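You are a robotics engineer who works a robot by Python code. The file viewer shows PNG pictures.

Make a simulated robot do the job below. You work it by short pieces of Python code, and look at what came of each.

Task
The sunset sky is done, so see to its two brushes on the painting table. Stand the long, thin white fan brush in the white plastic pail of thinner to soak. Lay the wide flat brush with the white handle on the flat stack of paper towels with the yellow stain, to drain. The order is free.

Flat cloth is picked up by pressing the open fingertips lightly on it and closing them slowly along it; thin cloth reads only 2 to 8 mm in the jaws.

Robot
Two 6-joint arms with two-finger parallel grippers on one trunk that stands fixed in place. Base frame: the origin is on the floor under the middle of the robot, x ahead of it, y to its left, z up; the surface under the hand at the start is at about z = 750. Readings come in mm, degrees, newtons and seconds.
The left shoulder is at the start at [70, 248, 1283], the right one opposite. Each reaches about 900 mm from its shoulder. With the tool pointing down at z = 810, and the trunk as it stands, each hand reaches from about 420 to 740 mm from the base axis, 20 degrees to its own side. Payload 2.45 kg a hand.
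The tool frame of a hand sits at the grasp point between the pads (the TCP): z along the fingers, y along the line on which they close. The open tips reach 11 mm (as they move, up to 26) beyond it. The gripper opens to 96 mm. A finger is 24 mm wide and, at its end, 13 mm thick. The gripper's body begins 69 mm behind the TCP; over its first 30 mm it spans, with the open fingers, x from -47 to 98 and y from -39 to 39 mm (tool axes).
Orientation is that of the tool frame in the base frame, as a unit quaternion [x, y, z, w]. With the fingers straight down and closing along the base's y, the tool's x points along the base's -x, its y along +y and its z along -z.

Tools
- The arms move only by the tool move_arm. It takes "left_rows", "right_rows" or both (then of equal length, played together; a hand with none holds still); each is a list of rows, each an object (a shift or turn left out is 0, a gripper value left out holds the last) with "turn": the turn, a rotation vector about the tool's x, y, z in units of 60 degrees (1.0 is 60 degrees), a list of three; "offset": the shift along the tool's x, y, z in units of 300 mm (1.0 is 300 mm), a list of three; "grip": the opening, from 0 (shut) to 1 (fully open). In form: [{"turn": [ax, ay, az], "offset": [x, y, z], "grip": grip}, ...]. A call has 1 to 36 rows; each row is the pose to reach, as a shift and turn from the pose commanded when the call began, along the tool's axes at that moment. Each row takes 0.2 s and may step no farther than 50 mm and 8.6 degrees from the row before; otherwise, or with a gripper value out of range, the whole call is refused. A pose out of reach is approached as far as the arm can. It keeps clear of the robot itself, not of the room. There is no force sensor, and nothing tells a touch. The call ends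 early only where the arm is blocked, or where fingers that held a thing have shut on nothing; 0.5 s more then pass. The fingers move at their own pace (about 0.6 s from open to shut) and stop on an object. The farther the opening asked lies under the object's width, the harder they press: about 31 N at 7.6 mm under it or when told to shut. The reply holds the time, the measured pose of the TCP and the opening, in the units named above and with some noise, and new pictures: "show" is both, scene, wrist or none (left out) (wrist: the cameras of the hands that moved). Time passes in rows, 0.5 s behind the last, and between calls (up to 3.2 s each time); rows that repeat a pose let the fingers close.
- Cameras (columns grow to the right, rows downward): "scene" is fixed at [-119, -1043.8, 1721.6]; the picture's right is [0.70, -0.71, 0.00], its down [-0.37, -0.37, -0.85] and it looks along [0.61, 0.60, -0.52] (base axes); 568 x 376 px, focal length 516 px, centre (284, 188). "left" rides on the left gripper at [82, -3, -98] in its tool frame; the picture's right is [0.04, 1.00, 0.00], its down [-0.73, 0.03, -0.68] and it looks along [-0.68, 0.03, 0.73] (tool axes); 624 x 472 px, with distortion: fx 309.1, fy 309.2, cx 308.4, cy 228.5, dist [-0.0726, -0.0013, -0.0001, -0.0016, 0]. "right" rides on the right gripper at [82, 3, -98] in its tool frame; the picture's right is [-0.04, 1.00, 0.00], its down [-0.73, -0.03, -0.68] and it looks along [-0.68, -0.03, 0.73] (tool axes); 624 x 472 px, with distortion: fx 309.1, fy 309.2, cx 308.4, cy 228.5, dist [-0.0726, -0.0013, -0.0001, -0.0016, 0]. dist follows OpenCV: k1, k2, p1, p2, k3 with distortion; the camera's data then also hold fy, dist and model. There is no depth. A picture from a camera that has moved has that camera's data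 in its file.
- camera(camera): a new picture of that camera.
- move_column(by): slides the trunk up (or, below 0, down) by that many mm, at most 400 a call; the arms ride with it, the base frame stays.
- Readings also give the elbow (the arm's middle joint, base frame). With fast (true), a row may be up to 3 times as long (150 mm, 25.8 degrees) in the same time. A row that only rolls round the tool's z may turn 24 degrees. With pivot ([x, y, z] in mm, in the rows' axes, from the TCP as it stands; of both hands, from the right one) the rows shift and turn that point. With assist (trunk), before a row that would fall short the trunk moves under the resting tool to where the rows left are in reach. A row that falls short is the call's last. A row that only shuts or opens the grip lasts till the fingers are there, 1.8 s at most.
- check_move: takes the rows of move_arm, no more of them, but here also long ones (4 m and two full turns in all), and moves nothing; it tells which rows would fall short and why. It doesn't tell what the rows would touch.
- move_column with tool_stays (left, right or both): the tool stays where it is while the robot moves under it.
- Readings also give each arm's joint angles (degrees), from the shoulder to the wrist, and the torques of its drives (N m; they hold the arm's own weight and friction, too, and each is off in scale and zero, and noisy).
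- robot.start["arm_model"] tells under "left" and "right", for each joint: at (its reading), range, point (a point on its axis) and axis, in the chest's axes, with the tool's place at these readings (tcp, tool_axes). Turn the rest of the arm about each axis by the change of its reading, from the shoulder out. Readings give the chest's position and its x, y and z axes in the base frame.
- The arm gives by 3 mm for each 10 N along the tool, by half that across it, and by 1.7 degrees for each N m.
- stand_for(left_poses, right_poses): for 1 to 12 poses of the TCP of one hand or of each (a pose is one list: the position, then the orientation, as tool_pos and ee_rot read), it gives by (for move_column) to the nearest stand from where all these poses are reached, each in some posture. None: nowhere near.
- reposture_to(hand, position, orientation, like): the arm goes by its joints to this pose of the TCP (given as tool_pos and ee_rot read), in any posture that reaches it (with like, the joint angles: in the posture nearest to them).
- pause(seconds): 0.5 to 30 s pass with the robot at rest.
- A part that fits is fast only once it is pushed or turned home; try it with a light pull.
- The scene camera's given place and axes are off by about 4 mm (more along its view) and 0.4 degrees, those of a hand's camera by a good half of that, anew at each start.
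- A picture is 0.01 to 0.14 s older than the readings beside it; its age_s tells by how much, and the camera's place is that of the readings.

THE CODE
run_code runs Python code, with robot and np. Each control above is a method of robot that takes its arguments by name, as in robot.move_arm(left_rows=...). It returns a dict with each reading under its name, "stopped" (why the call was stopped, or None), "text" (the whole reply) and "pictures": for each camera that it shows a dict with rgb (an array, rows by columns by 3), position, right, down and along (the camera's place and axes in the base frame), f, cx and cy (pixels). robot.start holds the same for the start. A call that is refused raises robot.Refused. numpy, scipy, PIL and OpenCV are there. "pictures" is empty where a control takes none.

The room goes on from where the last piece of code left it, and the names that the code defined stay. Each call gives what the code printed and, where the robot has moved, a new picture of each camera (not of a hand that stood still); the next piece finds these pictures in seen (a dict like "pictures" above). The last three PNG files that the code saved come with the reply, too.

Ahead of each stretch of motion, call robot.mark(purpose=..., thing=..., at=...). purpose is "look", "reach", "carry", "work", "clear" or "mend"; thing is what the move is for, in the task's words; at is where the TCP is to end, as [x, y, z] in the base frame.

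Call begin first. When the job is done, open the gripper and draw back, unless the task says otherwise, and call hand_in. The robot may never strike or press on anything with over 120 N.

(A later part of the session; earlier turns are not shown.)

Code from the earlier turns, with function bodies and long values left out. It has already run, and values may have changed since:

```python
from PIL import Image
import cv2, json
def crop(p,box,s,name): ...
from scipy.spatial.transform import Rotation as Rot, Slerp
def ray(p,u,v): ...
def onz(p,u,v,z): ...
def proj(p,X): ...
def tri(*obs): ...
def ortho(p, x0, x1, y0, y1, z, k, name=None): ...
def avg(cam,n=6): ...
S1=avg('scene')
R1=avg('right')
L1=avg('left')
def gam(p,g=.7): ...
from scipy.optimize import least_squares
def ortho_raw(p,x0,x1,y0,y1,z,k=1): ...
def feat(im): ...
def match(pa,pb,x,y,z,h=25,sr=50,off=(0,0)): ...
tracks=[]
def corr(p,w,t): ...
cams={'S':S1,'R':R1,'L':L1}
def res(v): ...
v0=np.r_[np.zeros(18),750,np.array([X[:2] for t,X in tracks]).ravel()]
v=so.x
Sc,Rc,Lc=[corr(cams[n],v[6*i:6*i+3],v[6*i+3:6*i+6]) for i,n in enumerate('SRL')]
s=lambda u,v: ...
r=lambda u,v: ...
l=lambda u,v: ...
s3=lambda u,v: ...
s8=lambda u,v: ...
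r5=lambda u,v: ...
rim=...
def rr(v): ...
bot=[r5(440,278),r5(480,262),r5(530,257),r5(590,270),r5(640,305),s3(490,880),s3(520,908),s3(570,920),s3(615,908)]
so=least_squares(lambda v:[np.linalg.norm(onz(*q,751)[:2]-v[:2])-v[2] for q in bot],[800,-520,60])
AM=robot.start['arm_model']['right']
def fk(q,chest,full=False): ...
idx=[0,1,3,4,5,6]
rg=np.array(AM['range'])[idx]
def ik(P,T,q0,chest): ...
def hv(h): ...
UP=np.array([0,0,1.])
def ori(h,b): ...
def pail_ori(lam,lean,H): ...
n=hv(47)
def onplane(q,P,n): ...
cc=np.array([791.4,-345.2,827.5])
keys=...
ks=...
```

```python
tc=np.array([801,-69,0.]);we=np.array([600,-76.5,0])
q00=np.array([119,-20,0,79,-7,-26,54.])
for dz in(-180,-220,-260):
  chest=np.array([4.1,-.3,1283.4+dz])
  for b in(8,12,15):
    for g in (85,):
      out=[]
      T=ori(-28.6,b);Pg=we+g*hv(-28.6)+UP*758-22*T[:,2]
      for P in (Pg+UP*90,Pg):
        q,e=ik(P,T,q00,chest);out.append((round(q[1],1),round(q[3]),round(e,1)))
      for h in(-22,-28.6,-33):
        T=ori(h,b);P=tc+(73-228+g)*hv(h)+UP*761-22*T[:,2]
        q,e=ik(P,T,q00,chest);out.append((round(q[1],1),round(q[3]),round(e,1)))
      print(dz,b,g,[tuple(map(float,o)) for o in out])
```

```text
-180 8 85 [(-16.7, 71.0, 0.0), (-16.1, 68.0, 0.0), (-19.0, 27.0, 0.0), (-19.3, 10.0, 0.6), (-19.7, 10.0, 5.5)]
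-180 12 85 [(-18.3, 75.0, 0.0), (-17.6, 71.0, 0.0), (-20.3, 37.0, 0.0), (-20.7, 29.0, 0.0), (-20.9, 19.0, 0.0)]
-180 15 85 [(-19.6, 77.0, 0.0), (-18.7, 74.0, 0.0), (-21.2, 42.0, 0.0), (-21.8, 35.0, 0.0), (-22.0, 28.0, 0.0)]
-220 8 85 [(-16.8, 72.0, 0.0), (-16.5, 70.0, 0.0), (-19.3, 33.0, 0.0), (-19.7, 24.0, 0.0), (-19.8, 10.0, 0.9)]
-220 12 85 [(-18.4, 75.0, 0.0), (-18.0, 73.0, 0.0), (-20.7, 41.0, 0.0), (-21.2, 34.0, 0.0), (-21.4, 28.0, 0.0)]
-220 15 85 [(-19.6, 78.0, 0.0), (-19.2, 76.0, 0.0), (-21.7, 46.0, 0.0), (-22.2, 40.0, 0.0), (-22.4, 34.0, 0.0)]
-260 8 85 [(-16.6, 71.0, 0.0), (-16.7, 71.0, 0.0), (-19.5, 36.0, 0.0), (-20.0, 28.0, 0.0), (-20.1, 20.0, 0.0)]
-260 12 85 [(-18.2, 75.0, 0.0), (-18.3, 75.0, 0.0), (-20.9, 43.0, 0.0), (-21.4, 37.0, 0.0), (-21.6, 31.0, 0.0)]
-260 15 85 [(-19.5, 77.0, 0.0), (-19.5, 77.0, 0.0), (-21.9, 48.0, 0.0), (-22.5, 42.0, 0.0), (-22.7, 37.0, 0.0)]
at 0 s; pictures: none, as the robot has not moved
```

```python
from scipy.interpolate import CubicSpline, PchipInterpolator
from scipy.spatial.transform import RotationSpline
st={'o':robot.start,'g':1.0}
def cur():
    o=st['o'];return np.array(o['right_tool_pos'],float),Rot.from_quat(o['right_ee_rot']).as_matrix()
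def plan(wps,v=36,w=7.0,nmin=3,grip=None,gspan=(0,1),ramp=3):
    P,T=cur();Ps=[P]+[np.array(p,float) for p,_ in wps];Ts=[T]+[t for _,t in wps]
    rv=np.array([Rot.from_matrix(T.T@t).as_rotvec() for t in Ts])
    d=[max(np.linalg.norm(Ps[i+1]-Ps[i])/v,np.degrees(Rot.from_matrix(Ts[i].T@Ts[i+1]).magnitude())/w,1e-3) for i in range(len(wps))]
    k=np.r_[0,np.cumsum(d)]
    fp=PchipInterpolator(k,np.array(Ps));fr=PchipInterpolator(k,rv)
    u=np.linspace(0,k[-1],400);pp=fp(u);RR=Rot.from_rotvec(fr(u))
    ds=np.maximum(np.linalg.norm(np.diff(pp,axis=0),axis=1)/v,np.degrees((RR[:-1].inv()*RR[1:]).magnitude())/w)
    sl=np.r_[0,np.cumsum(ds)];N=max(nmin,int(np.ceil(sl[-1])))
    while True:
        i=np.arange(N);sp=np.minimum(1,np.minimum((i+1)/ramp,(N-i)/ramp))
        if sp.sum()>=sl[-1]:break
        N+=1
    uu=np.interp(np.cumsum(sp)/sp.sum()*sl[-1],sl,u)
    rows=[];poses=[]
    for j,x in enumerate(uu):
        row={'turn':(np.degrees(fr(x))/60).tolist(),'offset':(T.T@(fp(x)-P)/300).tolist()}
        if grip is not None:
            a=np.clip(((j+1)/N-gspan[0])/(gspan[1]-gspan[0]),0,1);row['grip']=float(st['g']+(grip-st['g'])*a)
        rows.append(row);poses.append((fp(x),T@Rot.from_rotvec(fr(x)).as_matrix()))
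    return rows,poses
def rep(o):
    st['o']=o
    print('stopped',o['stopped'],'t',o['t'],'pos',o['right_tool_pos'],'rot',o['right_ee_rot'],'w',o['right_grip_width']);print(' q',o['right_joint angles'],'tau',o['right_joint torques'],'chest',o['chest position'])
def run(rows):
    o=robot.move_arm(right_rows=rows);rep(o)
    for r_ in rows:
        if 'grip' in r_: st['g']=r_['grip']
    return o
Tw=ori(-28.6,12);Pgw=we+85*hv(-28.6)+UP*758-22*Tw[:,2];Ph=Pgw-40*hv(-28.6)+80*UP
robot.mark(purpose='reach',thing='wide flat brush with the white handle',at=Pgw.round().tolist())
rep(robot.move_column(by=-240))
R2=avg('right',4);L2=avg('left',4)
rows,poses=plan([(Ph,Tw)],v=42,grip=.5)
ck=robot.check_move(right_rows=rows);print(len(rows),ck['text'],ck.keys())
```

```text
stopped None t 3.5 pos [406.3, -388.1, 955.1] rot [0.0, 1.0, 0.001, -0.001] w 96.0
 q [169.7, 37.8, 0.0, 124.3, -48.1, -54.0, 25.2] tau [8.25, -9.99, -0.51, -2.96, 0.16, 0.1, 0.13] chest [3.8, -0.6, 1043.6]
12 right hand would fall short: row 9, 10, 11, 12 (row 9: the arm would meet the robot's body; short by 20.0 mm and 2.0 degrees; the last pose is in reach with the trunk moved by 150.0 mm; with assist the robot looks for a place from which the rows are in reach) dict_keys(['stopped', 'text', 'right hand would fall short', 'pictures'])
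at 4 s; pictures: scene, right, left
```

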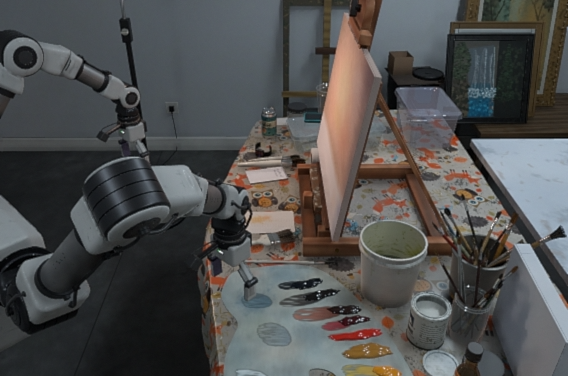

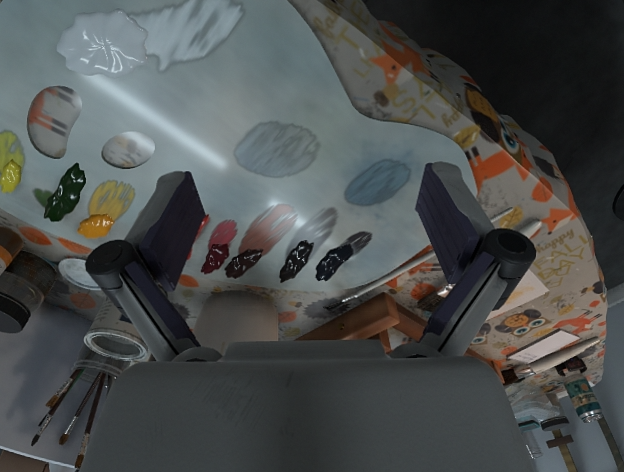

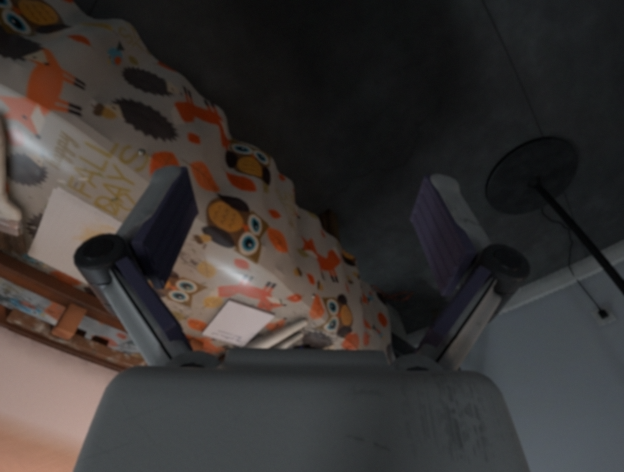

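```python
chest=np.array(st['o']['chest position']);q=st['o']['right_joint angles']
print(fk(q,chest)[0],cur()[0])
for i,(P,T) in enumerate(poses):
    q,e=ik(P,T,q,chest);print(i+1,P,q)
def chk(wps,**k):
    P,T=cur()
    rows=[{'turn':(np.degrees(Rot.from_matrix(T.T@t).as_rotvec())/60).tolist(),'offset':(T.T@(np.array(p)-P)/300).tolist()} for p,t in wps]
    return robot.check_move(right_rows=rows)['text']
for b in(0,6,12):
    T=ori(-28.6,b);Pg=we+85*hv(-28.6)+UP*758-22*T[:,2];Pp=tc+(73-228+85)*hv(-28.6)+UP*761-22*T[:,2]
    for nm,P in(('hov',Pg+70*UP),('g',Pg),('ph',Pp+40*UP),('p',Pp)):
        q,e=ik(P,T,q00,chest);print(b,nm,P,q,round(e,1),chk([(P,T)]))
```

```text
[ 403.  -386.1  960. ] [ 406.3 -388.1  955.1]
1 [ 413.9 -378.4  951.9] [166.5  34.6   0.  123.4 -45.6 -50.5  24.8]
2 [ 429.2 -358.9  945.5] [163.   28.2   0.  122.7 -40.1 -44.7  24.4]
3 [ 452.1 -329.7  936. ] [158.5  19.4   0.  121.2 -30.6 -38.   22.6]
4 [ 475.1 -300.4  926.4] [154.6  11.2   0.  119.  -19.9 -33.5  19.9]
5 [ 498.  -271.2  916.9] [151.2   3.9   0.  116.1  -9.3 -31.1  17.2]
6 [ 520.9 -242.   907.3] [148.   -2.7   0.  112.4   0.1 -30.2  15.7]
7 [ 543.8 -212.8  897.8] [145.   -8.3   0.  108.2   7.  -30.6  16.5]
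8 [ 566.7 -183.5  888.2] [142.  -13.2   0.  103.2  11.2 -31.6  19.6]
9 [ 589.7 -154.3  878.6] [138.8 -17.2   0.   97.4  12.9 -33.2  24.8]
10 [ 612.6 -125.1  869.1] [135.2 -20.4   0.   90.9  12.4 -35.2  31.7]
11 [ 627.9 -105.6  862.7] [132.7 -22.2   0.   86.   11.1 -36.9  36.9]
12 [635.5 -95.9 859.5] [131.3 -22.9   0.   83.4  10.2 -37.8  39.7]
0 hov [ 674.6 -117.2  850. ] [120.1 -13.9   0.   63.    8.4 -56.8  36. ] 0.0 every row is in reach
0 g [ 674.6 -117.2  780. ] [113.  -13.7   0.   62.1   7.  -50.8  36.8] 0.0 every row is in reach
0 ph [739.5 -35.5 823. ] [ 93.5 -17.6   0.   10.4   1.2 -82.   46.1] 10.7 right hand would fall short: row 1 (row 1: the arm is stretched; short by 14.0 mm and 1.0 degrees; no clear posture reaches the last pose from here; it does with the tool turned by [26.0, -14.0, 0.0] degrees about the base axes; with assist the robot looks for a place from which the rows are in reach)
0 p [739.5 -35.5 783. ] [ 90.1 -17.6   0.   10.4   0.1 -78.5  46.2] 12.3 right hand would fall short: row 1 (row 1: the arm is stretched; short by 17.0 mm and 1.0 degrees; no clear posture reaches the last pose from here; it does with the tool turned by [26.0, -14.0, 0.0] degrees about the base axes; with assist the robot looks for a place from which the rows are in reach)
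6 hov [ 672.6 -116.1  849.9] [123.1 -16.    0.   69.5   6.3 -48.5  38.4] 0.0 every row is in reach
6 g [ 672.6 -116.1  779.9] [115.9 -15.9   0.   68.5   4.2 -42.3  40.2] 0.0 every row is in reach
6 ph [737.5 -34.4 822.9] [ 98.9 -19.3   0.   21.8  -1.5 -72.7  48.2] 0.0 every row is in reach
6 p [737.5 -34.4 782.9] [ 93.2 -19.1   0.   17.4  -3.4 -71.8  48.7] 0.0 every row is in reach
12 hov [ 670.6 -115.   849.5] [125.7 -18.4   0.   75.1   3.5 -40.7  42. ] 0.0 every row is in reach
12 g [ 670.6 -115.   779.5] [118.1 -18.2   0.   74.1   0.1 -34.5  45.3] 0.0 every row is in reach
12 ph [735.5 -33.3 822.5] [106.2 -21.5   0.   37.4  -3.6 -60.1  51.3] 0.0 every row is in reach
12 p [735.5 -33.3 782.5] [101.7 -21.3   0.   35.7  -5.7 -57.7  52.5] 0.0 every row is in reach
at 4 s; pictures: scene
```

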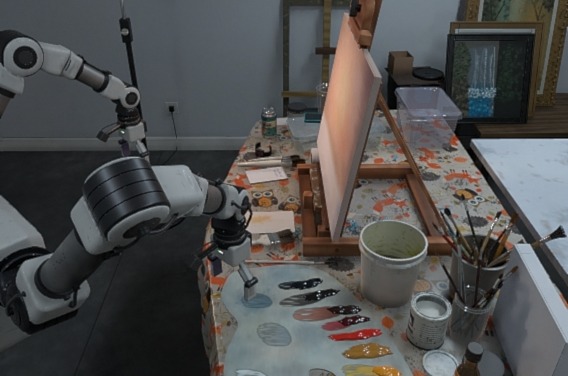

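```python
def go(wps,**k):
    rows,poses=plan(wps,**k)
    ck=robot.check_move(right_rows=rows)['text'];print(len(rows),'rows:',ck)
    if 'every row is in reach' not in ck: raise RuntimeError('not moved')
    return run(rows)
go([([655,-110,850],ori(-28.6,5))],v=42,grip=.48)
R3=avg('right',5)
crop(gam(R3),(0,0,624,400),2,'a.png')
ortho(gam(R3),560,920,-400,60,758,2.5,'b.png');
```

```text
12 rows: every row is in reach
stopped None t 7.0 pos [653.8, -107.4, 852.1] rot [0.247, 0.968, -0.01, 0.044] w 46.3
 q [126.9, -17.8, 0.0, 75.4, 9.7, -46.4, 37.0] tau [19.7, 3.61, -0.37, -4.37, 0.11, 0.12, 0.08] chest [4.0, 1.9, 1043.4]
at 7 s; pictures: scene, right, a.png, b.png
```

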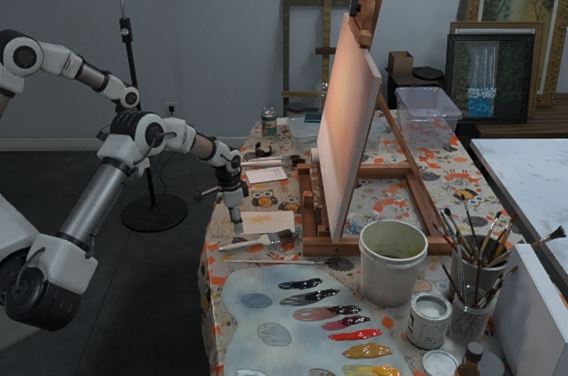

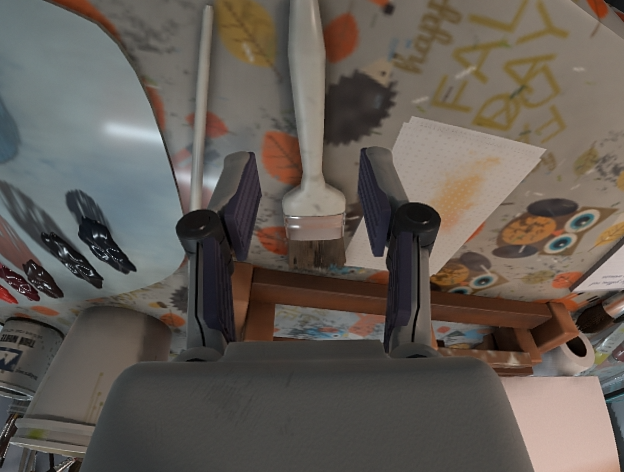

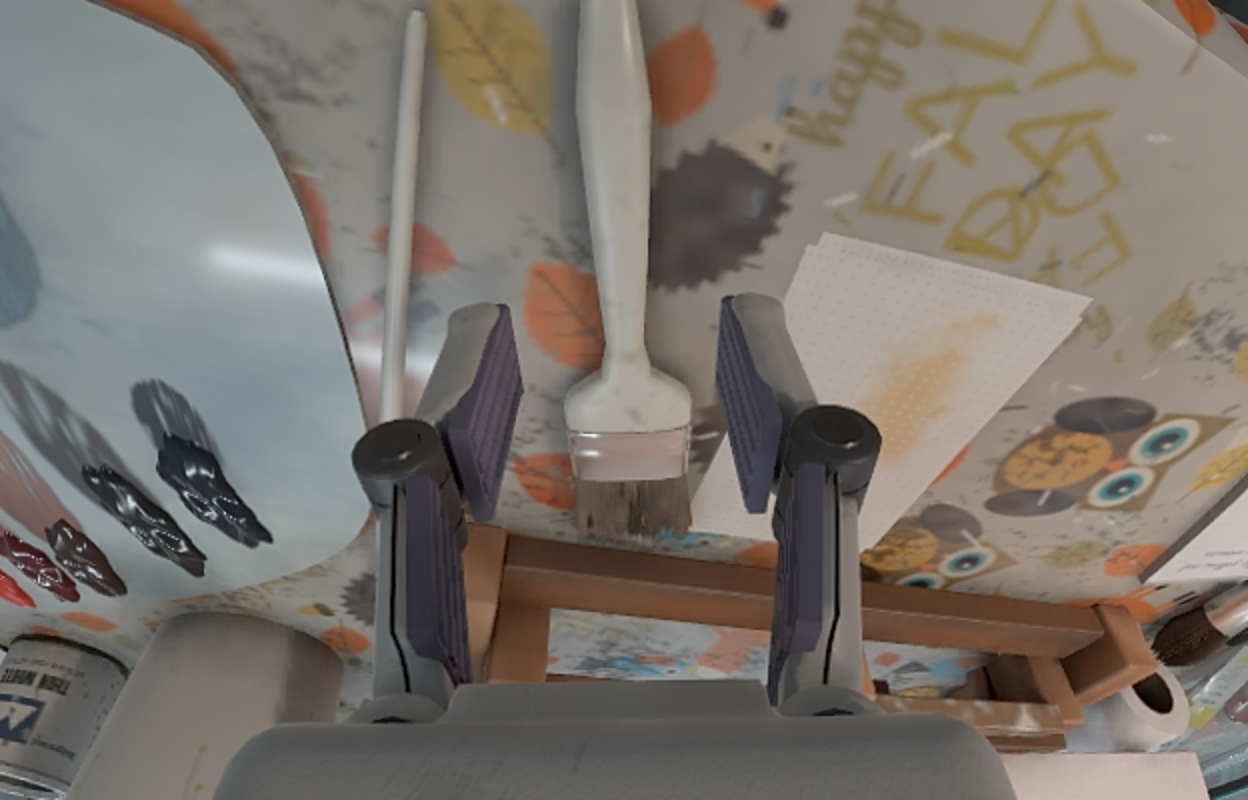

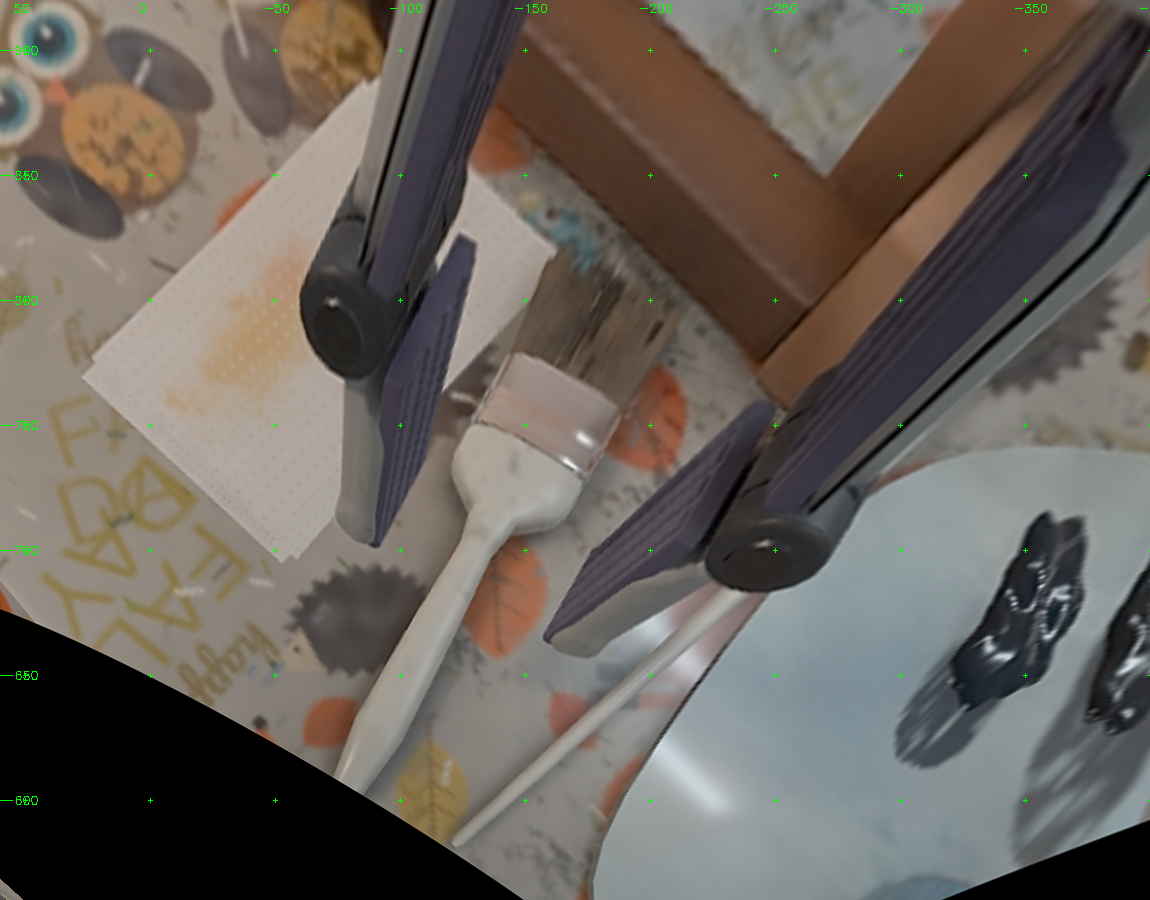

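```python
P3,T3=cur()
views={'S':S1,'R':R1,'L':L1,'R2':R2,'L2':L2,'R3':R3}
def cam_corr(p,w,t):
    B=np.stack([p['right'],p['down'],p['along']],1);return corr(p,B@w,B@t)
def tocam(p,x):
    B=np.stack([p['right'],p['down'],p['along']],1);return np.r_[B.T@x[:3],B.T@x[3:]]
cv=np.r_[tocam(S1,v[:6]),tocam(R1,v[6:12]),tocam(L1,v[12:18]),v[18]]
def C(nm,c=None):
    c=cv if c is None else c;i='SRL'.index(nm[0]);return cam_corr(views[nm],c[6*i:6*i+3],c[6*i+3:6*i+6])
tr2=[]
for x,y in [(650,-35),(690,-22),(715,0),(745,25),(690,15),(668,-5),(678,-80),(865,5),(905,35),(598,-112),(782,-208),(790,45),(680,-148)]:
    t={};msg=[]
    for nm in('R','L','R2','L2','S'):
        a,b,c,d=match(C('R3'),C(nm),x,y,751.5,h=16,sr=10)
        msg.append((nm,round(c,2),d))
        if c>.78 and np.abs(d).max()<8:t['R3']=a;t[nm]=b
    print((x,y),*[f'{m[0]} {m[1]} {m[2]}' for m in msg])
    if t:tr2.append((t,[x,y,751]))
def BA(trs):
    def res(v):
        out=[]
        for i in range(3):
            k=1 if i==0 else .55;out+=list(v[6*i:6*i+3]/(.4*k))+list(v[6*i+3:6*i+6]/(4*k))
        Cs={nm:C(nm,v) for nm in views};z=v[18];out.append((z-750)/4)
        for j,(t,X) in enumerate(trs):
            for nm,uv in t.items(): out+=list((proj(Cs[nm],[v[19+2*j],v[20+2*j],z])[0]-uv)/.8)
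        return np.array(out)
    so=least_squares(res,np.r_[cv,np.array([X[:2] for t,X in trs]).ravel()],loss='soft_l1')
    sd=np.sqrt(np.diag(np.linalg.inv(so.jac.T@so.jac)))
    with np.printoptions(precision=2):print(so.x[:18].reshape(3,6),so.x[18],sd[6:12],sd[18],np.median(abs(so.fun)))
    return so.x[:19]
cv=BA(tracks+tr2)
r2=lambda u,v:(C('R3'),u/2-.25,v/2-.25)
for a,b in [((577,100),(651,100)),((589,200),(650,200)),((598,280),(645,280)),((606,345),(645,345)),((568,430),(690,428)),((578,537),(690,532))]:
    A=onz(*r2(*a),759);B=onz(*r2(*b),759);print((A+B)/2,np.linalg.norm(A-B).round(1))
print('towel',[onz(*r2(*a),754) for a in[(825,233),(1093,298),(690,530),(865,550)]])
print('fan end',onz(*r2(417,10),754))
crop(gam(R3),(200,130,430,290),5,'a.png')
# finger tip corners in the tool frame, on the pad planes
for uv,y in(((503,305),-23.1),((724,296),23.1),((523,385),-23.1),((716,377),23.1),((487,520),-23.1),((765,512),23.1)):
    for cam in (R3,C('R3')):
        X=onplane((cam,uv[0]/2-.25,uv[1]/2-.25),P3+y*T3[:,1],T3[:,1]);print(T3.T@(X-P3),end=' ')
    print()
```

```text
(650, -35) R 0.24 [-0.8  1.2] L 0.22 [0.5 1.4] R2 0.29 [ 10. -10.] L2 0.47 [ 10. -10.] S 0.17 [-2.   0.2]
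(690, -22) R 0.97 [-4.8 -0.6] L 0.96 [-3.7 -0.3] R2 0.28 [-3.6 -1.5] L2 0.88 [-5.1 -1.9] S 0.87 [-5.6 -1.4]
(715, 0) R 0.97 [-4.9 -0.6] L 0.95 [-4.2 -0.5] R2 0.97 [-4.4 -2.5] L2 0.97 [-5.1 -2.4] S 0.9 [-6.3 -1.8]
(745, 25) R 0.97 [-5.1 -0.6] L 0.95 [-4.6 -0.4] R2 0.96 [-4.6 -2.8] L2 0.42 [-5.6 -2.3] S 0.89 [-6.5 -1.8]
(690, 15) R 0.56 [-4.5  0.4] L 0.56 [-3.7 -0.5] R2 0.59 [-4.  -1.6] L2 0.55 [-4.8 -2.3] S 0.57 [-5.9 -1. ]
(668, -5) R 0.36 [-9. 10.] L 0.47 [-7. 10.] R2 0.39 [-8. 10.] L2 0.5 [-8. 10.] S 0.41 [-9. 10.]
(678, -80) R 0.26 [ 4.3 -9. ] L 0.91 [-3.3 -1.5] R2 0.32 [-7. 10.] L2 0.34 [-3.6 -6.5] S 0.22 [10. 10.]
(865, 5) R 0.28 [10.  8.] L 0.49 [-10.  -9.] R2 0.96 [-5.1 -3.4] L2 0.42 [ 10. -10.] S 0.88 [-5.7 -1.8]
(905, 35) R 0.17 [-10.  -7.] L 0.91 [-5.2 -0.4] R2 0.96 [-5.1 -3.6] L2 0.61 [-6.1 -1.9] S 0.9 [-6.5 -2.3]
(598, -112) R 0.21 [  8. -10.] L 0.12 [  6. -10.] R2 0.32 [ 10. -10.] L2 -0.06 [10. 10.] S 0.19 [10. -9.]
(782, -208) R 0.8 [-0.3  1. ] L 0.88 [-4.2 -1.3] R2 0.74 [5. 6.] L2 0.14 [-1. 10.] S 0.64 [-5.3 -4.7]
(790, 45) R 0.94 [-5.3 -0.2] L 0.98 [-4.9 -0.4] R2 0.97 [-4.3 -2.3] L2 0.47 [-9.   2.9] S 0.92 [-5.3 -1.1]
(680, -148) R 0.52 [-10.  -8.] L 0.79 [-3.2 -4.3] R2 0.56 [-10. -10.] L2 0.73 [10. -8.] S 0.83 [-4.7 -4.4]
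[[-0.5   0.25  0.1   3.46  4.62 -4.78]
 [-0.57  0.15  0.23 -0.71  0.09 -0.87]
 [-0.06  0.03 -0.11  0.39  1.19  2.71]] 751.5541863338907 [0.13 0.11 0.15 1.79 1.75 1.89] 2.068747425996875 0.29665124366466955
[628.2 -90.7 759. ] 20.4
[ 654.  -104.4  759. ] 18.8
[ 678.7 -118.4  759. ] 16.0
[ 703.4 -131.4  759. ] 14.6
[ 742.9 -152.9  759. ] 52.1
[ 812.7 -190.6  759. ] 58.7
towel [array([700.7, -52.6, 754. ]), array([777.5,  30.2, 754. ]), array([ 831.4, -166.5,  754. ]), array([903.1, -90.3, 754. ])]
fan end [ 583.3 -123.2  754. ]
[ 14.7 -23.1  23.7] [ 14.7 -23.1  21.3] 
[21.3 23.1 11.9] [19.8 23.1 12.2] 
[-11.3 -23.1  29.7] [-11.1 -23.1  27. ] 
[ 0.5 23.1 14. ] [-1.4 23.1 14.2] 
[ -4.8 -23.1 -21.5] [ -3.5 -23.1 -24.2] 
[ 14.1  23.1 -38.3] [ 12.2  23.1 -38.1]
at 7 s; pictures: a.png
```

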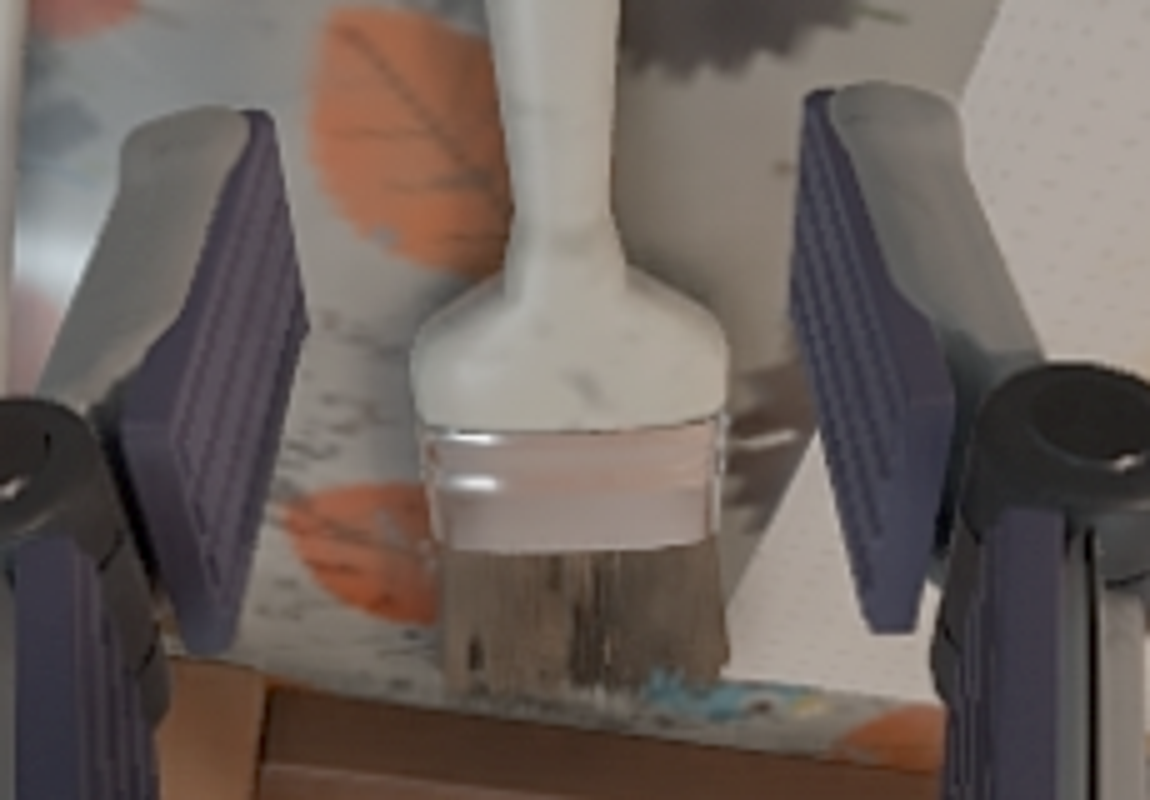

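```python
Tw=ori(-28.5,10);Gw=np.array([679,-118,759.]);Pgw=Gw-22*Tw[:,2];Pgw[2]=781
tc=np.array([803,-70,0.]);Tp=ori(-32,10);Pp=tc-73*hv(-32)+UP*762-22*Tp[:,2]
print(Pgw,Pp,ik(Pp,Tp,q00,chest),chk([(Pgw,Tw),(Pgw+35*UP,Tw),(Pp+30*UP,Tp),(Pp,Tp)]))
p=robot.camera(camera='right')['pictures']['right'];print(p['position'],R3['position'])
robot.mark(purpose='reach',thing='wide flat brush with the white handle',at=Pgw.round().tolist())
go([(Pgw+28*UP-3*hv(-28.5),ori(-28.5,9)),(Pgw,Tw)],v=22,grip=.38)
views['R4']=R4=avg('right',5);P4,T4=cur()
crop(gam(R4),(0,0,624,400),2,'a.png')
crop(gam(avg('scene')),(205,190,325,280),8,'b.png')
```

```text
[ 675.6 -116.2  781. ] [737.9 -29.3 783.7] (array([ 97.7, -20.8,   0. ,  26.8,  -5.7, -64.6,  55. ]), 4.1192026300178114e-13) every row is in reach
[577.9 -60.9 942.1] [577.9 -60.9 942.1]
6 rows: every row is in reach
stopped None t 8.6 pos [674.3, -117.9, 780.8] rot [0.247, 0.965, -0.024, 0.084] w 36.4
 q [118.1, -17.3, 0.0, 72.8, 1.6, -37.0, 43.4] tau [20.98, 3.19, -0.51, -3.96, 0.05, 0.25, 0.11] chest [4.2, 1.9, 1043.4]
at 9 s; pictures: scene, right, a.png, b.png
```

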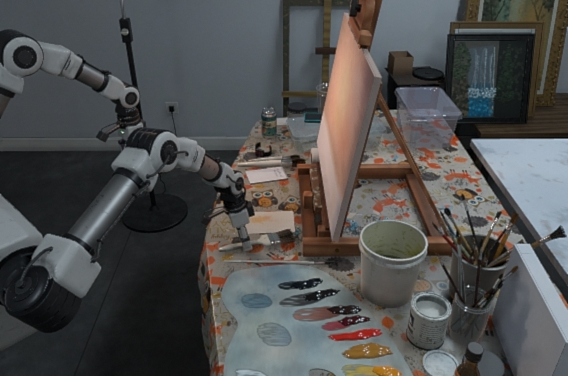

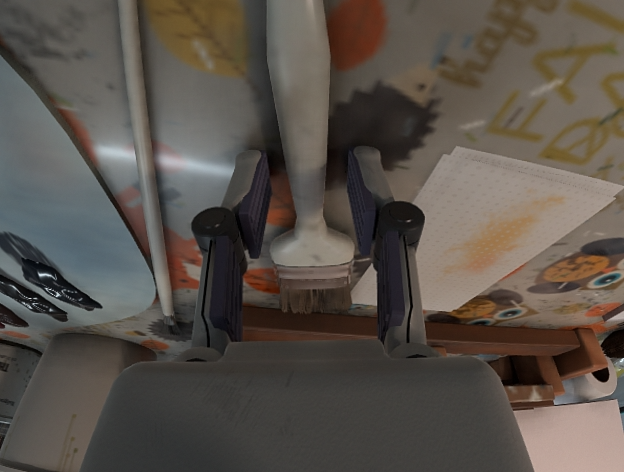

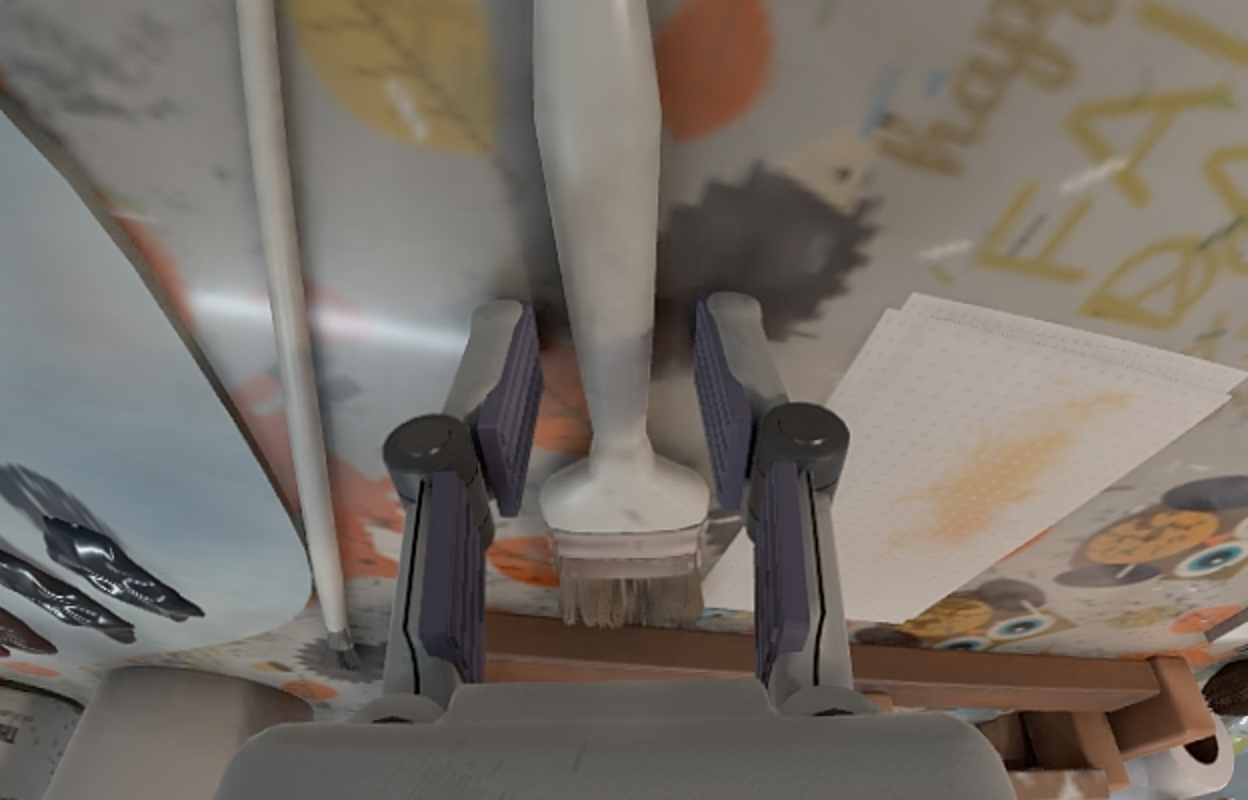

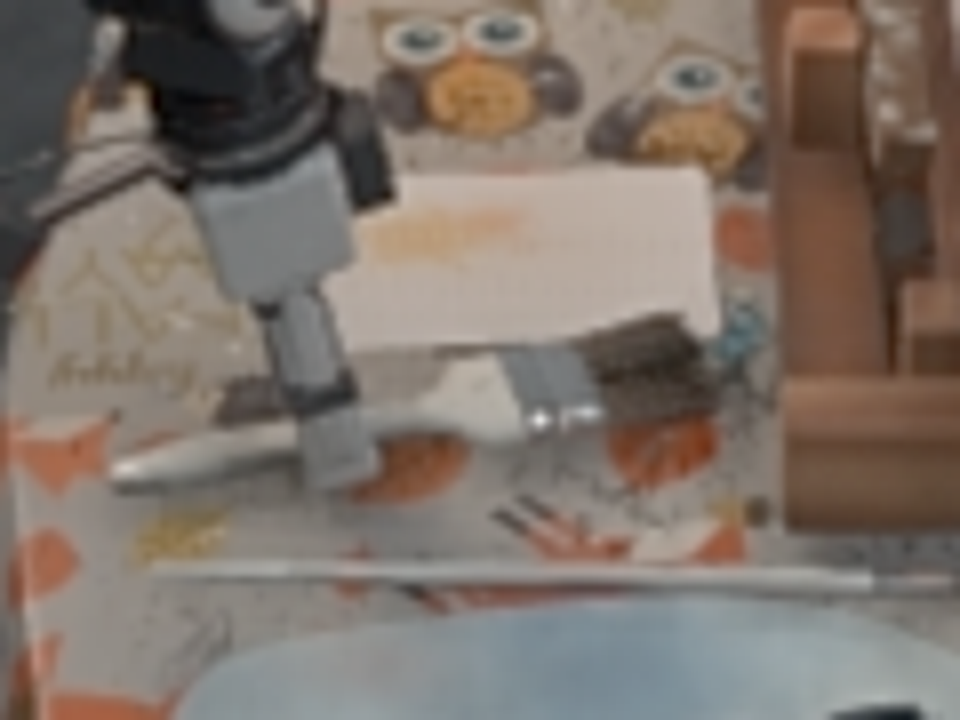

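```python
tr3=[]
for x,y in [(650,-48),(683,-38),(700,-20),(715,0),(632,-66),(655,-72),(624,-122),(672,-64)]:
    a,b,c,d=match(C('R3'),C('R4'),x,y,751.5,h=9,sr=7);print((x,y),round(c,2),d)
    if c>.8: tr3.append(({'R3':a,'R4':b},[x,y,751]))
cv=BA(tracks+tr2+tr3)
r4=lambda u,v:(C('R4'),u/2-.25,v/2-.25)
for nm,a,b in [('tw c1',(825,233),(912,292)),('tw c1b',(808,246),(888,309)),('tw c2',(1093,298),(1248,372)),('tw c2b',(1084,317),(1232,396)),('c3',(690,530),(700,606)),('c4',(865,550),(908,623)),('wideL',(577,100),(534,110)),('wideR',(651,105),(661,108)),('neckL',(606,345),(594,437)),('neckR',(645,345),(647,433)),('ferL',(568,430),(549,527)),('ferR',(690,425),(706,520)),('tipR',(690,527),(703,615)),('F',(866,208),(975,259))]:
    print(nm,tri(r2(*a),r4(*b)))
for uv,y in(((528,304),-18.2),((700,299),18.2),((544,378),-18.2),((693,372),18.2)):
    X=onplane(r4(*uv),P4+y*T4[:,1],T4[:,1]);print(T4.T@(X-P4),X)
```

```text
(650, -48) 0.97 [ 1.1 -2. ]
(683, -38) 0.96 [-3.  -1.9]
(700, -20) 0.99 [-3.6 -1.8]
(715, 0) 0.51 [-3.8 -3.5]
(632, -66) 0.81 [ 3. -7.]
(655, -72) 0.98 [-2.9 -1. ]
(624, -122) 0.89 [-1.5 -0.5]
(672, -64) 0.98 [-3.  -1.4]
[[ -0.53   0.36  -0.     7.08   4.18 -12.97]
 [ -0.45  -0.19   0.06  -1.47   4.64   0.58]
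 [ -0.23  -0.09  -0.26   0.56   2.01   4.08]] 748.716658220893 [0.12 0.11 0.14 2.03 2.68 1.8 ] 2.289748930552923 0.37351000552927616
tw c1 (array([712.2, -56.1, 741.4]), [0.3, 0.3])
tw c1b (array([712.6, -63. , 743.6]), [0.1, 0.1])
tw c2 (array([790.1,  30.6, 745.4]), [0.1, 0.1])
tw c2b (array([795.4,  25.4, 748.4]), [0.2, 0.2])
c3 (array([ 839. , -174.1,  751. ]), [0.9, 0.9])
c4 (array([906.8, -95.1, 754. ]), [0.3, 0.3])
wideL (array([ 623.7, -103.2,  762.8]), [1.1, 1.1])
wideR (array([645.1, -90.3, 733.2]), [0.7, 0.7])
neckL (array([ 703.1, -143.4,  758.1]), [0.9, 0.9])
neckR (array([ 713.9, -132.4,  753.7]), [1.0, 1.0])
ferL (array([ 730.7, -179.2,  761.9]), [0.5, 0.5])
ferR (array([ 757.7, -134.9,  759.2]), [0.8, 0.8])
tipR (array([ 819.1, -165.1,  764.3]), [0.4, 0.4])
F (array([711.4, -40.3, 739.7]), [0.2, 0.2])
[ 19.  -18.2  10.4] [ 650.7 -125.8  767.4]
[ 7.4 18.2 30.5] [ 681.2 -101.1  749.4]
[ -2.9 -18.2  15.7] [ 670.4 -136.6  765.9]
[-18.6  18.2  38. ] [ 704.8 -114.1  746.6]
at 9 s; pictures: none, as the robot has not moved
```

```python
crop(gam(R4),(215,135,405,275),6,'a.png')
crop(gam(R1),(140,150,480,300),4,'b.png')
cv=np.r_[tocam(S1,v[:6]),tocam(R1,v[6:12]),tocam(L1,v[12:18]),v[18]]
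a=ortho(gam(C('R4')),580,800,-260,60,751.5,2);b=ortho(gam(C('R3')),580,800,-260,60,751.5,2);c=ortho(gam(C('L')),580,800,-260,60,751.5,2);d=ortho(gam(C('R')),580,800,-260,60,751.5,2)
Image.fromarray(np.vstack([np.hstack([a,b]),np.hstack([c,d])])).save('c.png')
with np.printoptions(precision=3):
  for p,P,T in((R3,P3,T3),(R4,P4,T4)): print(T.T@(p['position']-P),T.T@p['right'],T.T@p['along'])
```

```text
[ 80.428   4.672 -97.634] [-0.041  0.999  0.   ] [-0.678 -0.028  0.734]
[ 82.978   3.799 -96.124] [-0.041  0.999 -0.001] [-0.679 -0.027  0.734]
at 9 s; pictures: a.png, b.png, c.png
```

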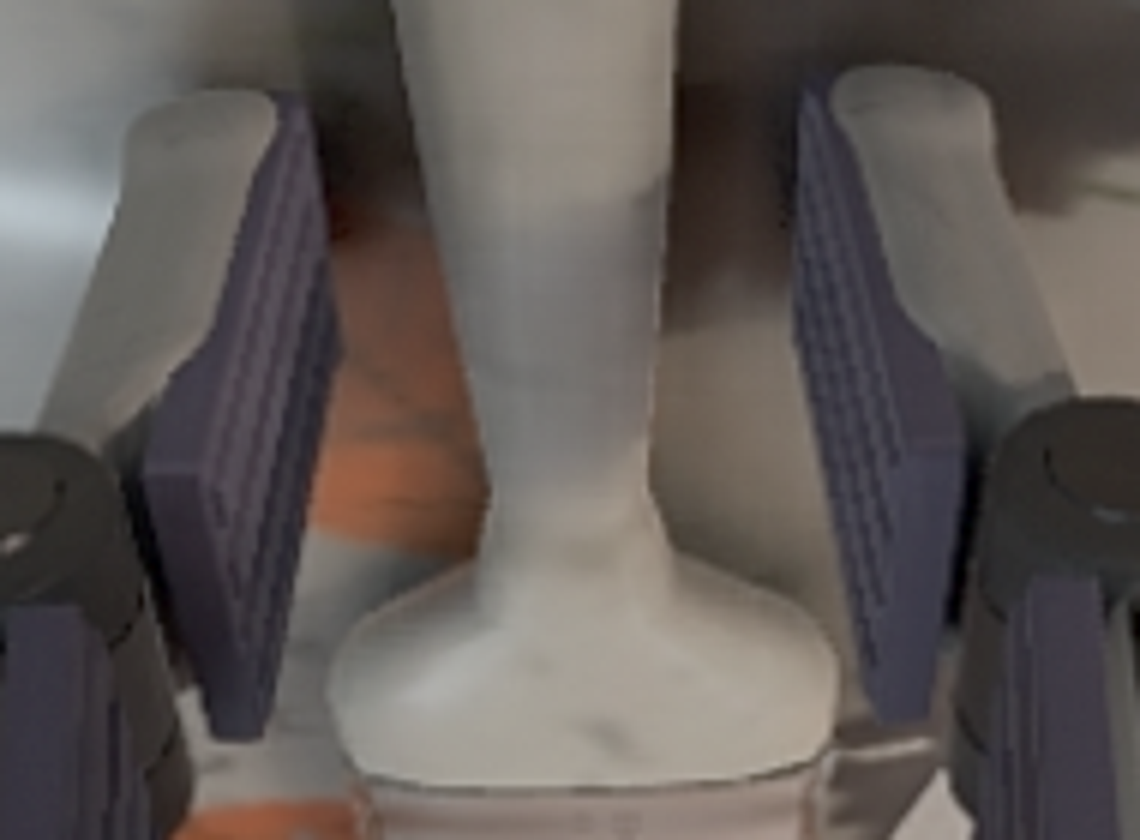

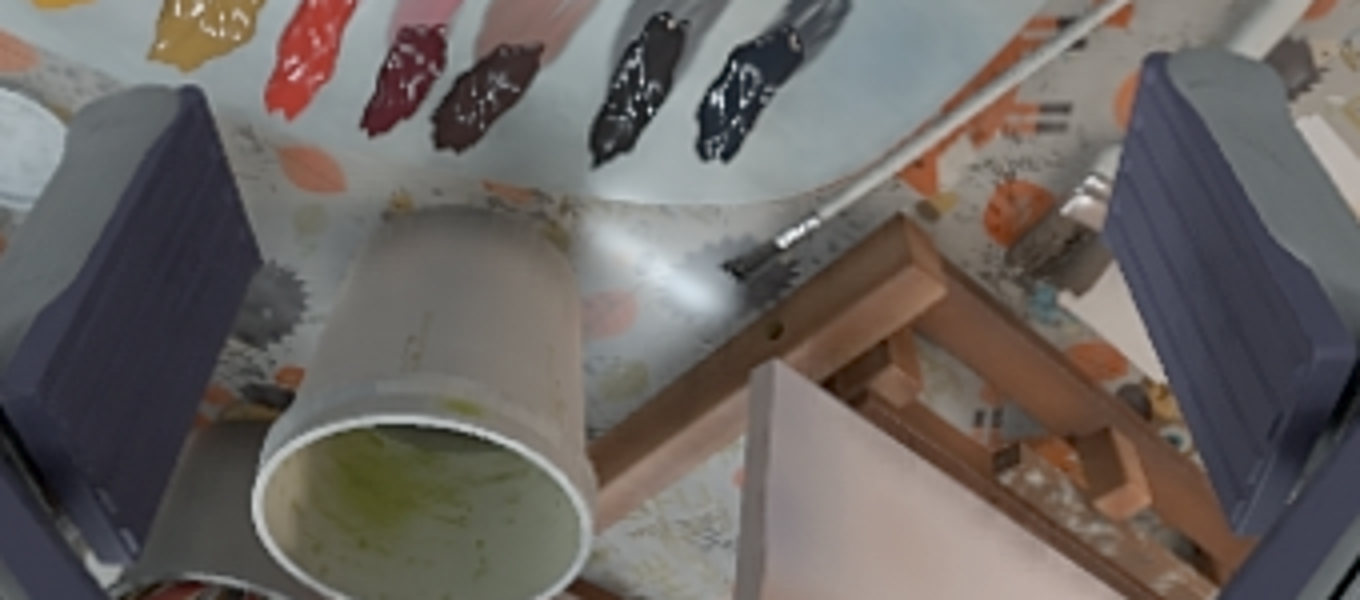

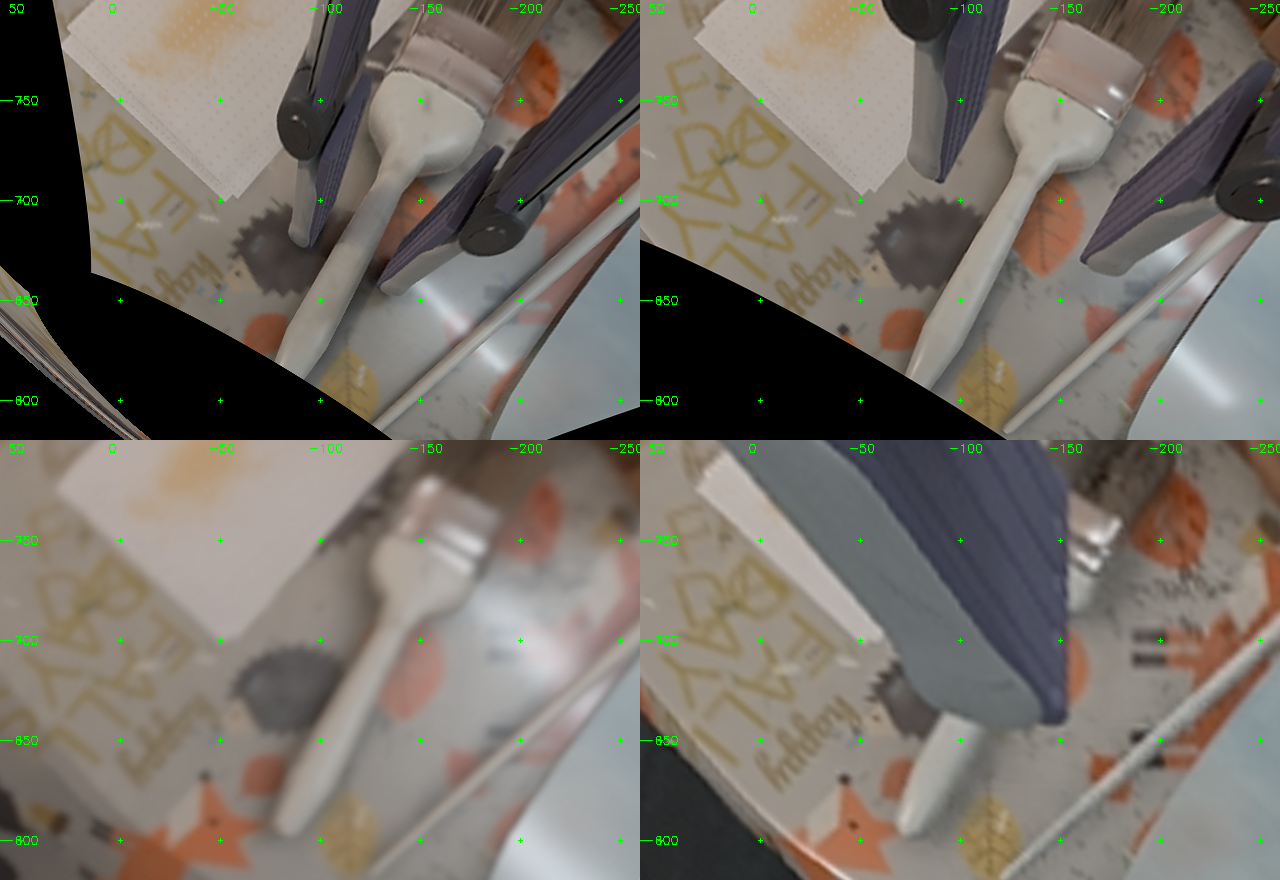

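```python
def toolcam(p,T): 
    q=dict(p);q['position']=np.array([82,3.3,-97.5])
    for k in('right','down','along'):q[k]=T.T@p[k]
    return q
views['RT']=toolcam(R1,Rot.from_quat(robot.start['right_ee_rot']).as_matrix())
fing=[((188.4,171.6),(11.7,-48,11)),((426.4,163.4),(11.7,48,11)),((205.1,214.1),(-11.7,-48,11)),((415.9,208.4),(-11.7,48,11)),
      ((265.0,150.7),(11.7,-18.2,25.4)),((348.4,147.5),(11.7,18.2,25.4)),((271.7,193.7),(-11.7,-18.2,25.4)),((347.1,191.2),(-11.7,18.2,25.4))]
dv={}
def C(nm,c=None,d=None):
    c=cv if c is None else c;d=dv if d is None else d;i='SRL'.index(nm[0]);p=cam_corr(views[nm],c[6*i:6*i+3],c[6*i+3:6*i+6])
    if nm in d:p=corr(p,d[nm][:3],d[nm][3:])
    return p
def BA(trs):
    global cv,dv
    names=[n for n in views if n not in('S','RT')];o=19+6*len(names)
    def res(v):
        out=[]
        for i in range(3):
            k=1 if i==0 else .6;out+=list(v[6*i:6*i+3]/(.4*k))+list(v[6*i+3:6*i+6]/(4*k))
        d={n:v[19+6*i:25+6*i] for i,n in enumerate(names)}
        for n in names: out+=list(d[n][:3]/.1)+list(d[n][3:]/1.)
        Cs={nm:C(nm,v,d) for nm in views};z=v[18];out.append((z-750)/3)
        for uv,X in fing: out+=list((proj(Cs['RT'],X)[0]-uv)/1.5)
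        for j,(t,X) in enumerate(trs):
            for nm,uv in t.items(): out+=list((proj(Cs[nm],[v[o+2*j],v[o+1+2*j],z])[0]-uv)/.6)
        return np.array(out)
    so=least_squares(res,np.r_[cv,np.zeros(6*len(names)),np.array([X[:2] for t,X in trs]).ravel()],loss='soft_l1',max_nfev=60)
    sd=np.sqrt(np.diag(np.linalg.inv(so.jac.T@so.jac)));cv=so.x[:19];dv={n:so.x[19+6*i:25+6*i] for i,n in enumerate(names)}
    with np.printoptions(precision=2):print(so.x[:18].reshape(3,6),so.x[18],sd[18],np.median(abs(so.fun)),dv)
tr4=[]
for x,y,h,others in [(648,-46,10,'R3 L R S'),(683,-36,12,'R3 L R S'),(698,-18,14,'R3 L R S L2'),(622,-74,8,'R3 L'),(668,-66,12,'R3 L'),(612,-122,8,'R3 L'),(866,5,18,'R3 R2 S'),(905,35,18,'R3 L R2 S')]:
    t={};msg=[]
    for nm in others.split():
        a,b,c,d=match(C('R4'),C(nm),x,y,751.5,h=h,sr=16);msg.append(f'{nm} {c:.2f} {d}')
        if c>.8 and np.abs(d).max()<15:t['R4']=a;t[nm]=b
    print((x,y),*msg)
    if t:tr4.append((t,[x,y,751]))
tracks_t=[t for t in tracks if t[1][1]>-260]
BA(tracks_t+tr2+tr4)
for uv,y in(((265.0,150.7),-18.2),((348.4,147.5),18.2),((271.7,193.7),-18.2),((347.1,191.2),18.2)):
    print(onplane((C('RT'),*uv),np.array([0,y,0]),np.array([0,1,0])))
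Pv=C('R4')['position']-T4@C('RT')['position'];print('TCP by vision',Pv,'above table',Pv[2]-cv[18])
for nm,a,b in [('tw c1',(825,233),(912,292)),('tw c1b',(808,246),(888,309)),('tw c2',(1093,298),(1248,372)),('tw c2b',(1084,317),(1232,396)),('c3',(690,530),(700,606)),('c4',(865,550),(908,623)),('neckL',(606,345),(594,437)),('neckR',(645,345),(647,433)),('ferL',(568,430),(549,527)),('ferR',(690,425),(706,520)),('tipR',(690,527),(703,615)),('F',(866,208),(975,259))]:
    print(nm,tri(r2(*a),r4(*b)))
```

```text
(648, -46) R3 0.96 [-1. 15.] L 0.53 [ 16. -12.] R 0.57 [-7.3 -3.7] S 0.53 [-7.  -2.8]
(683, -36) R3 0.96 [2.3 2.4] L 0.94 [-1.5  1.8] R 0.94 [-2.4  1.5] S 0.84 [-3.8  0.4]
(698, -18) R3 1.00 [3.  2.2] L 0.96 [-0.7  1.8] R 0.97 [-1.7  1.5] S 0.84 [-3.2  0.3] L2 0.96 [-2.2 -0.2]
(622, -74) R3 0.96 [-7.3  4.2] L 0.59 [-12.9  -2.2]
(668, -66) R3 0.98 [2.8 1.8] L 0.99 [-0.   0.8]
(612, -122) R3 0.82 [-10.5   1.8] L 0.63 [ 8.1 -5.9]
(866, 5) R3 0.98 [4.8 2.6] R2 0.95 [-0.3 -0.8] S 0.88 [-1.3  1. ]
(905, 35) R3 0.71 [4.6 4.5] L 0.66 [-0.9  4.8] R2 0.71 [-0.6  1.1] S 0.73 [-1.6  2.2]
[[-0.65  0.43  0.1   2.11  3.03 -0.94]
 [-0.3  -0.07  0.18  0.11  2.13  3.24]
 [-0.21  0.16 -0.07 -0.8   0.24  5.49]] 746.8210678468033 2.1133697425136293 0.2882172476914017 {'R': array([ 0.04, -0.04, -0.08,  0.19, -0.17,  0.29]), 'L': array([-0.02, -0.01, -0.02, -0.21, -0.92, -0.14]), 'R2': array([ 0.01, -0.04,  0.  ,  0.24,  0.02,  0.21]), 'L2': array([ 0.04, -0.02,  0.05,  0.57,  0.67, -0.12]), 'R3': array([-0.02,  0.  ,  0.18,  0.23, -0.18, -1.52]), 'R4': array([ 0.  ,  0.06, -0.1 , -2.48,  0.79,  3.02])}
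[ 12.5 -18.2  24.1]
[11.5 18.2 26. ]
[-11.2 -18.2  24.7]
[-10.   18.2  22.9]
TCP by vision [ 671.4 -116.3  782.3] above table 35.46866672841645
tw c1 (array([709.5, -54.2, 742.1]), [0.2, 0.2])
tw c1b (array([710. , -60.9, 744.1]), [0.1, 0.1])
tw c2 (array([781.6,  28.9, 749.2]), [0.0, 0.0])
tw c2b (array([786.7,  23.8, 752.1]), [0.2, 0.2])
c3 (array([ 828.6, -167.4,  753.9]), [1.7, 1.7])
c4 (array([893.7, -91.7, 756.9]), [0.9, 0.9])
neckL (array([ 699.2, -138.8,  759.8]), [1.6, 1.6])
neckR (array([ 710. , -128.3,  755.3]), [1.6, 1.6])
ferL (array([ 725. , -172.6,  764.4]), [1.4, 1.4])
ferR (array([ 751.6, -130.3,  761.2]), [1.4, 1.4])
tipR (array([ 809.6, -158.8,  766.7]), [1.2, 1.2])
F (array([708.3, -38.7, 740.9]), [0.1, 0.1])
at 9 s; pictures: none, as the robot has not moved
```

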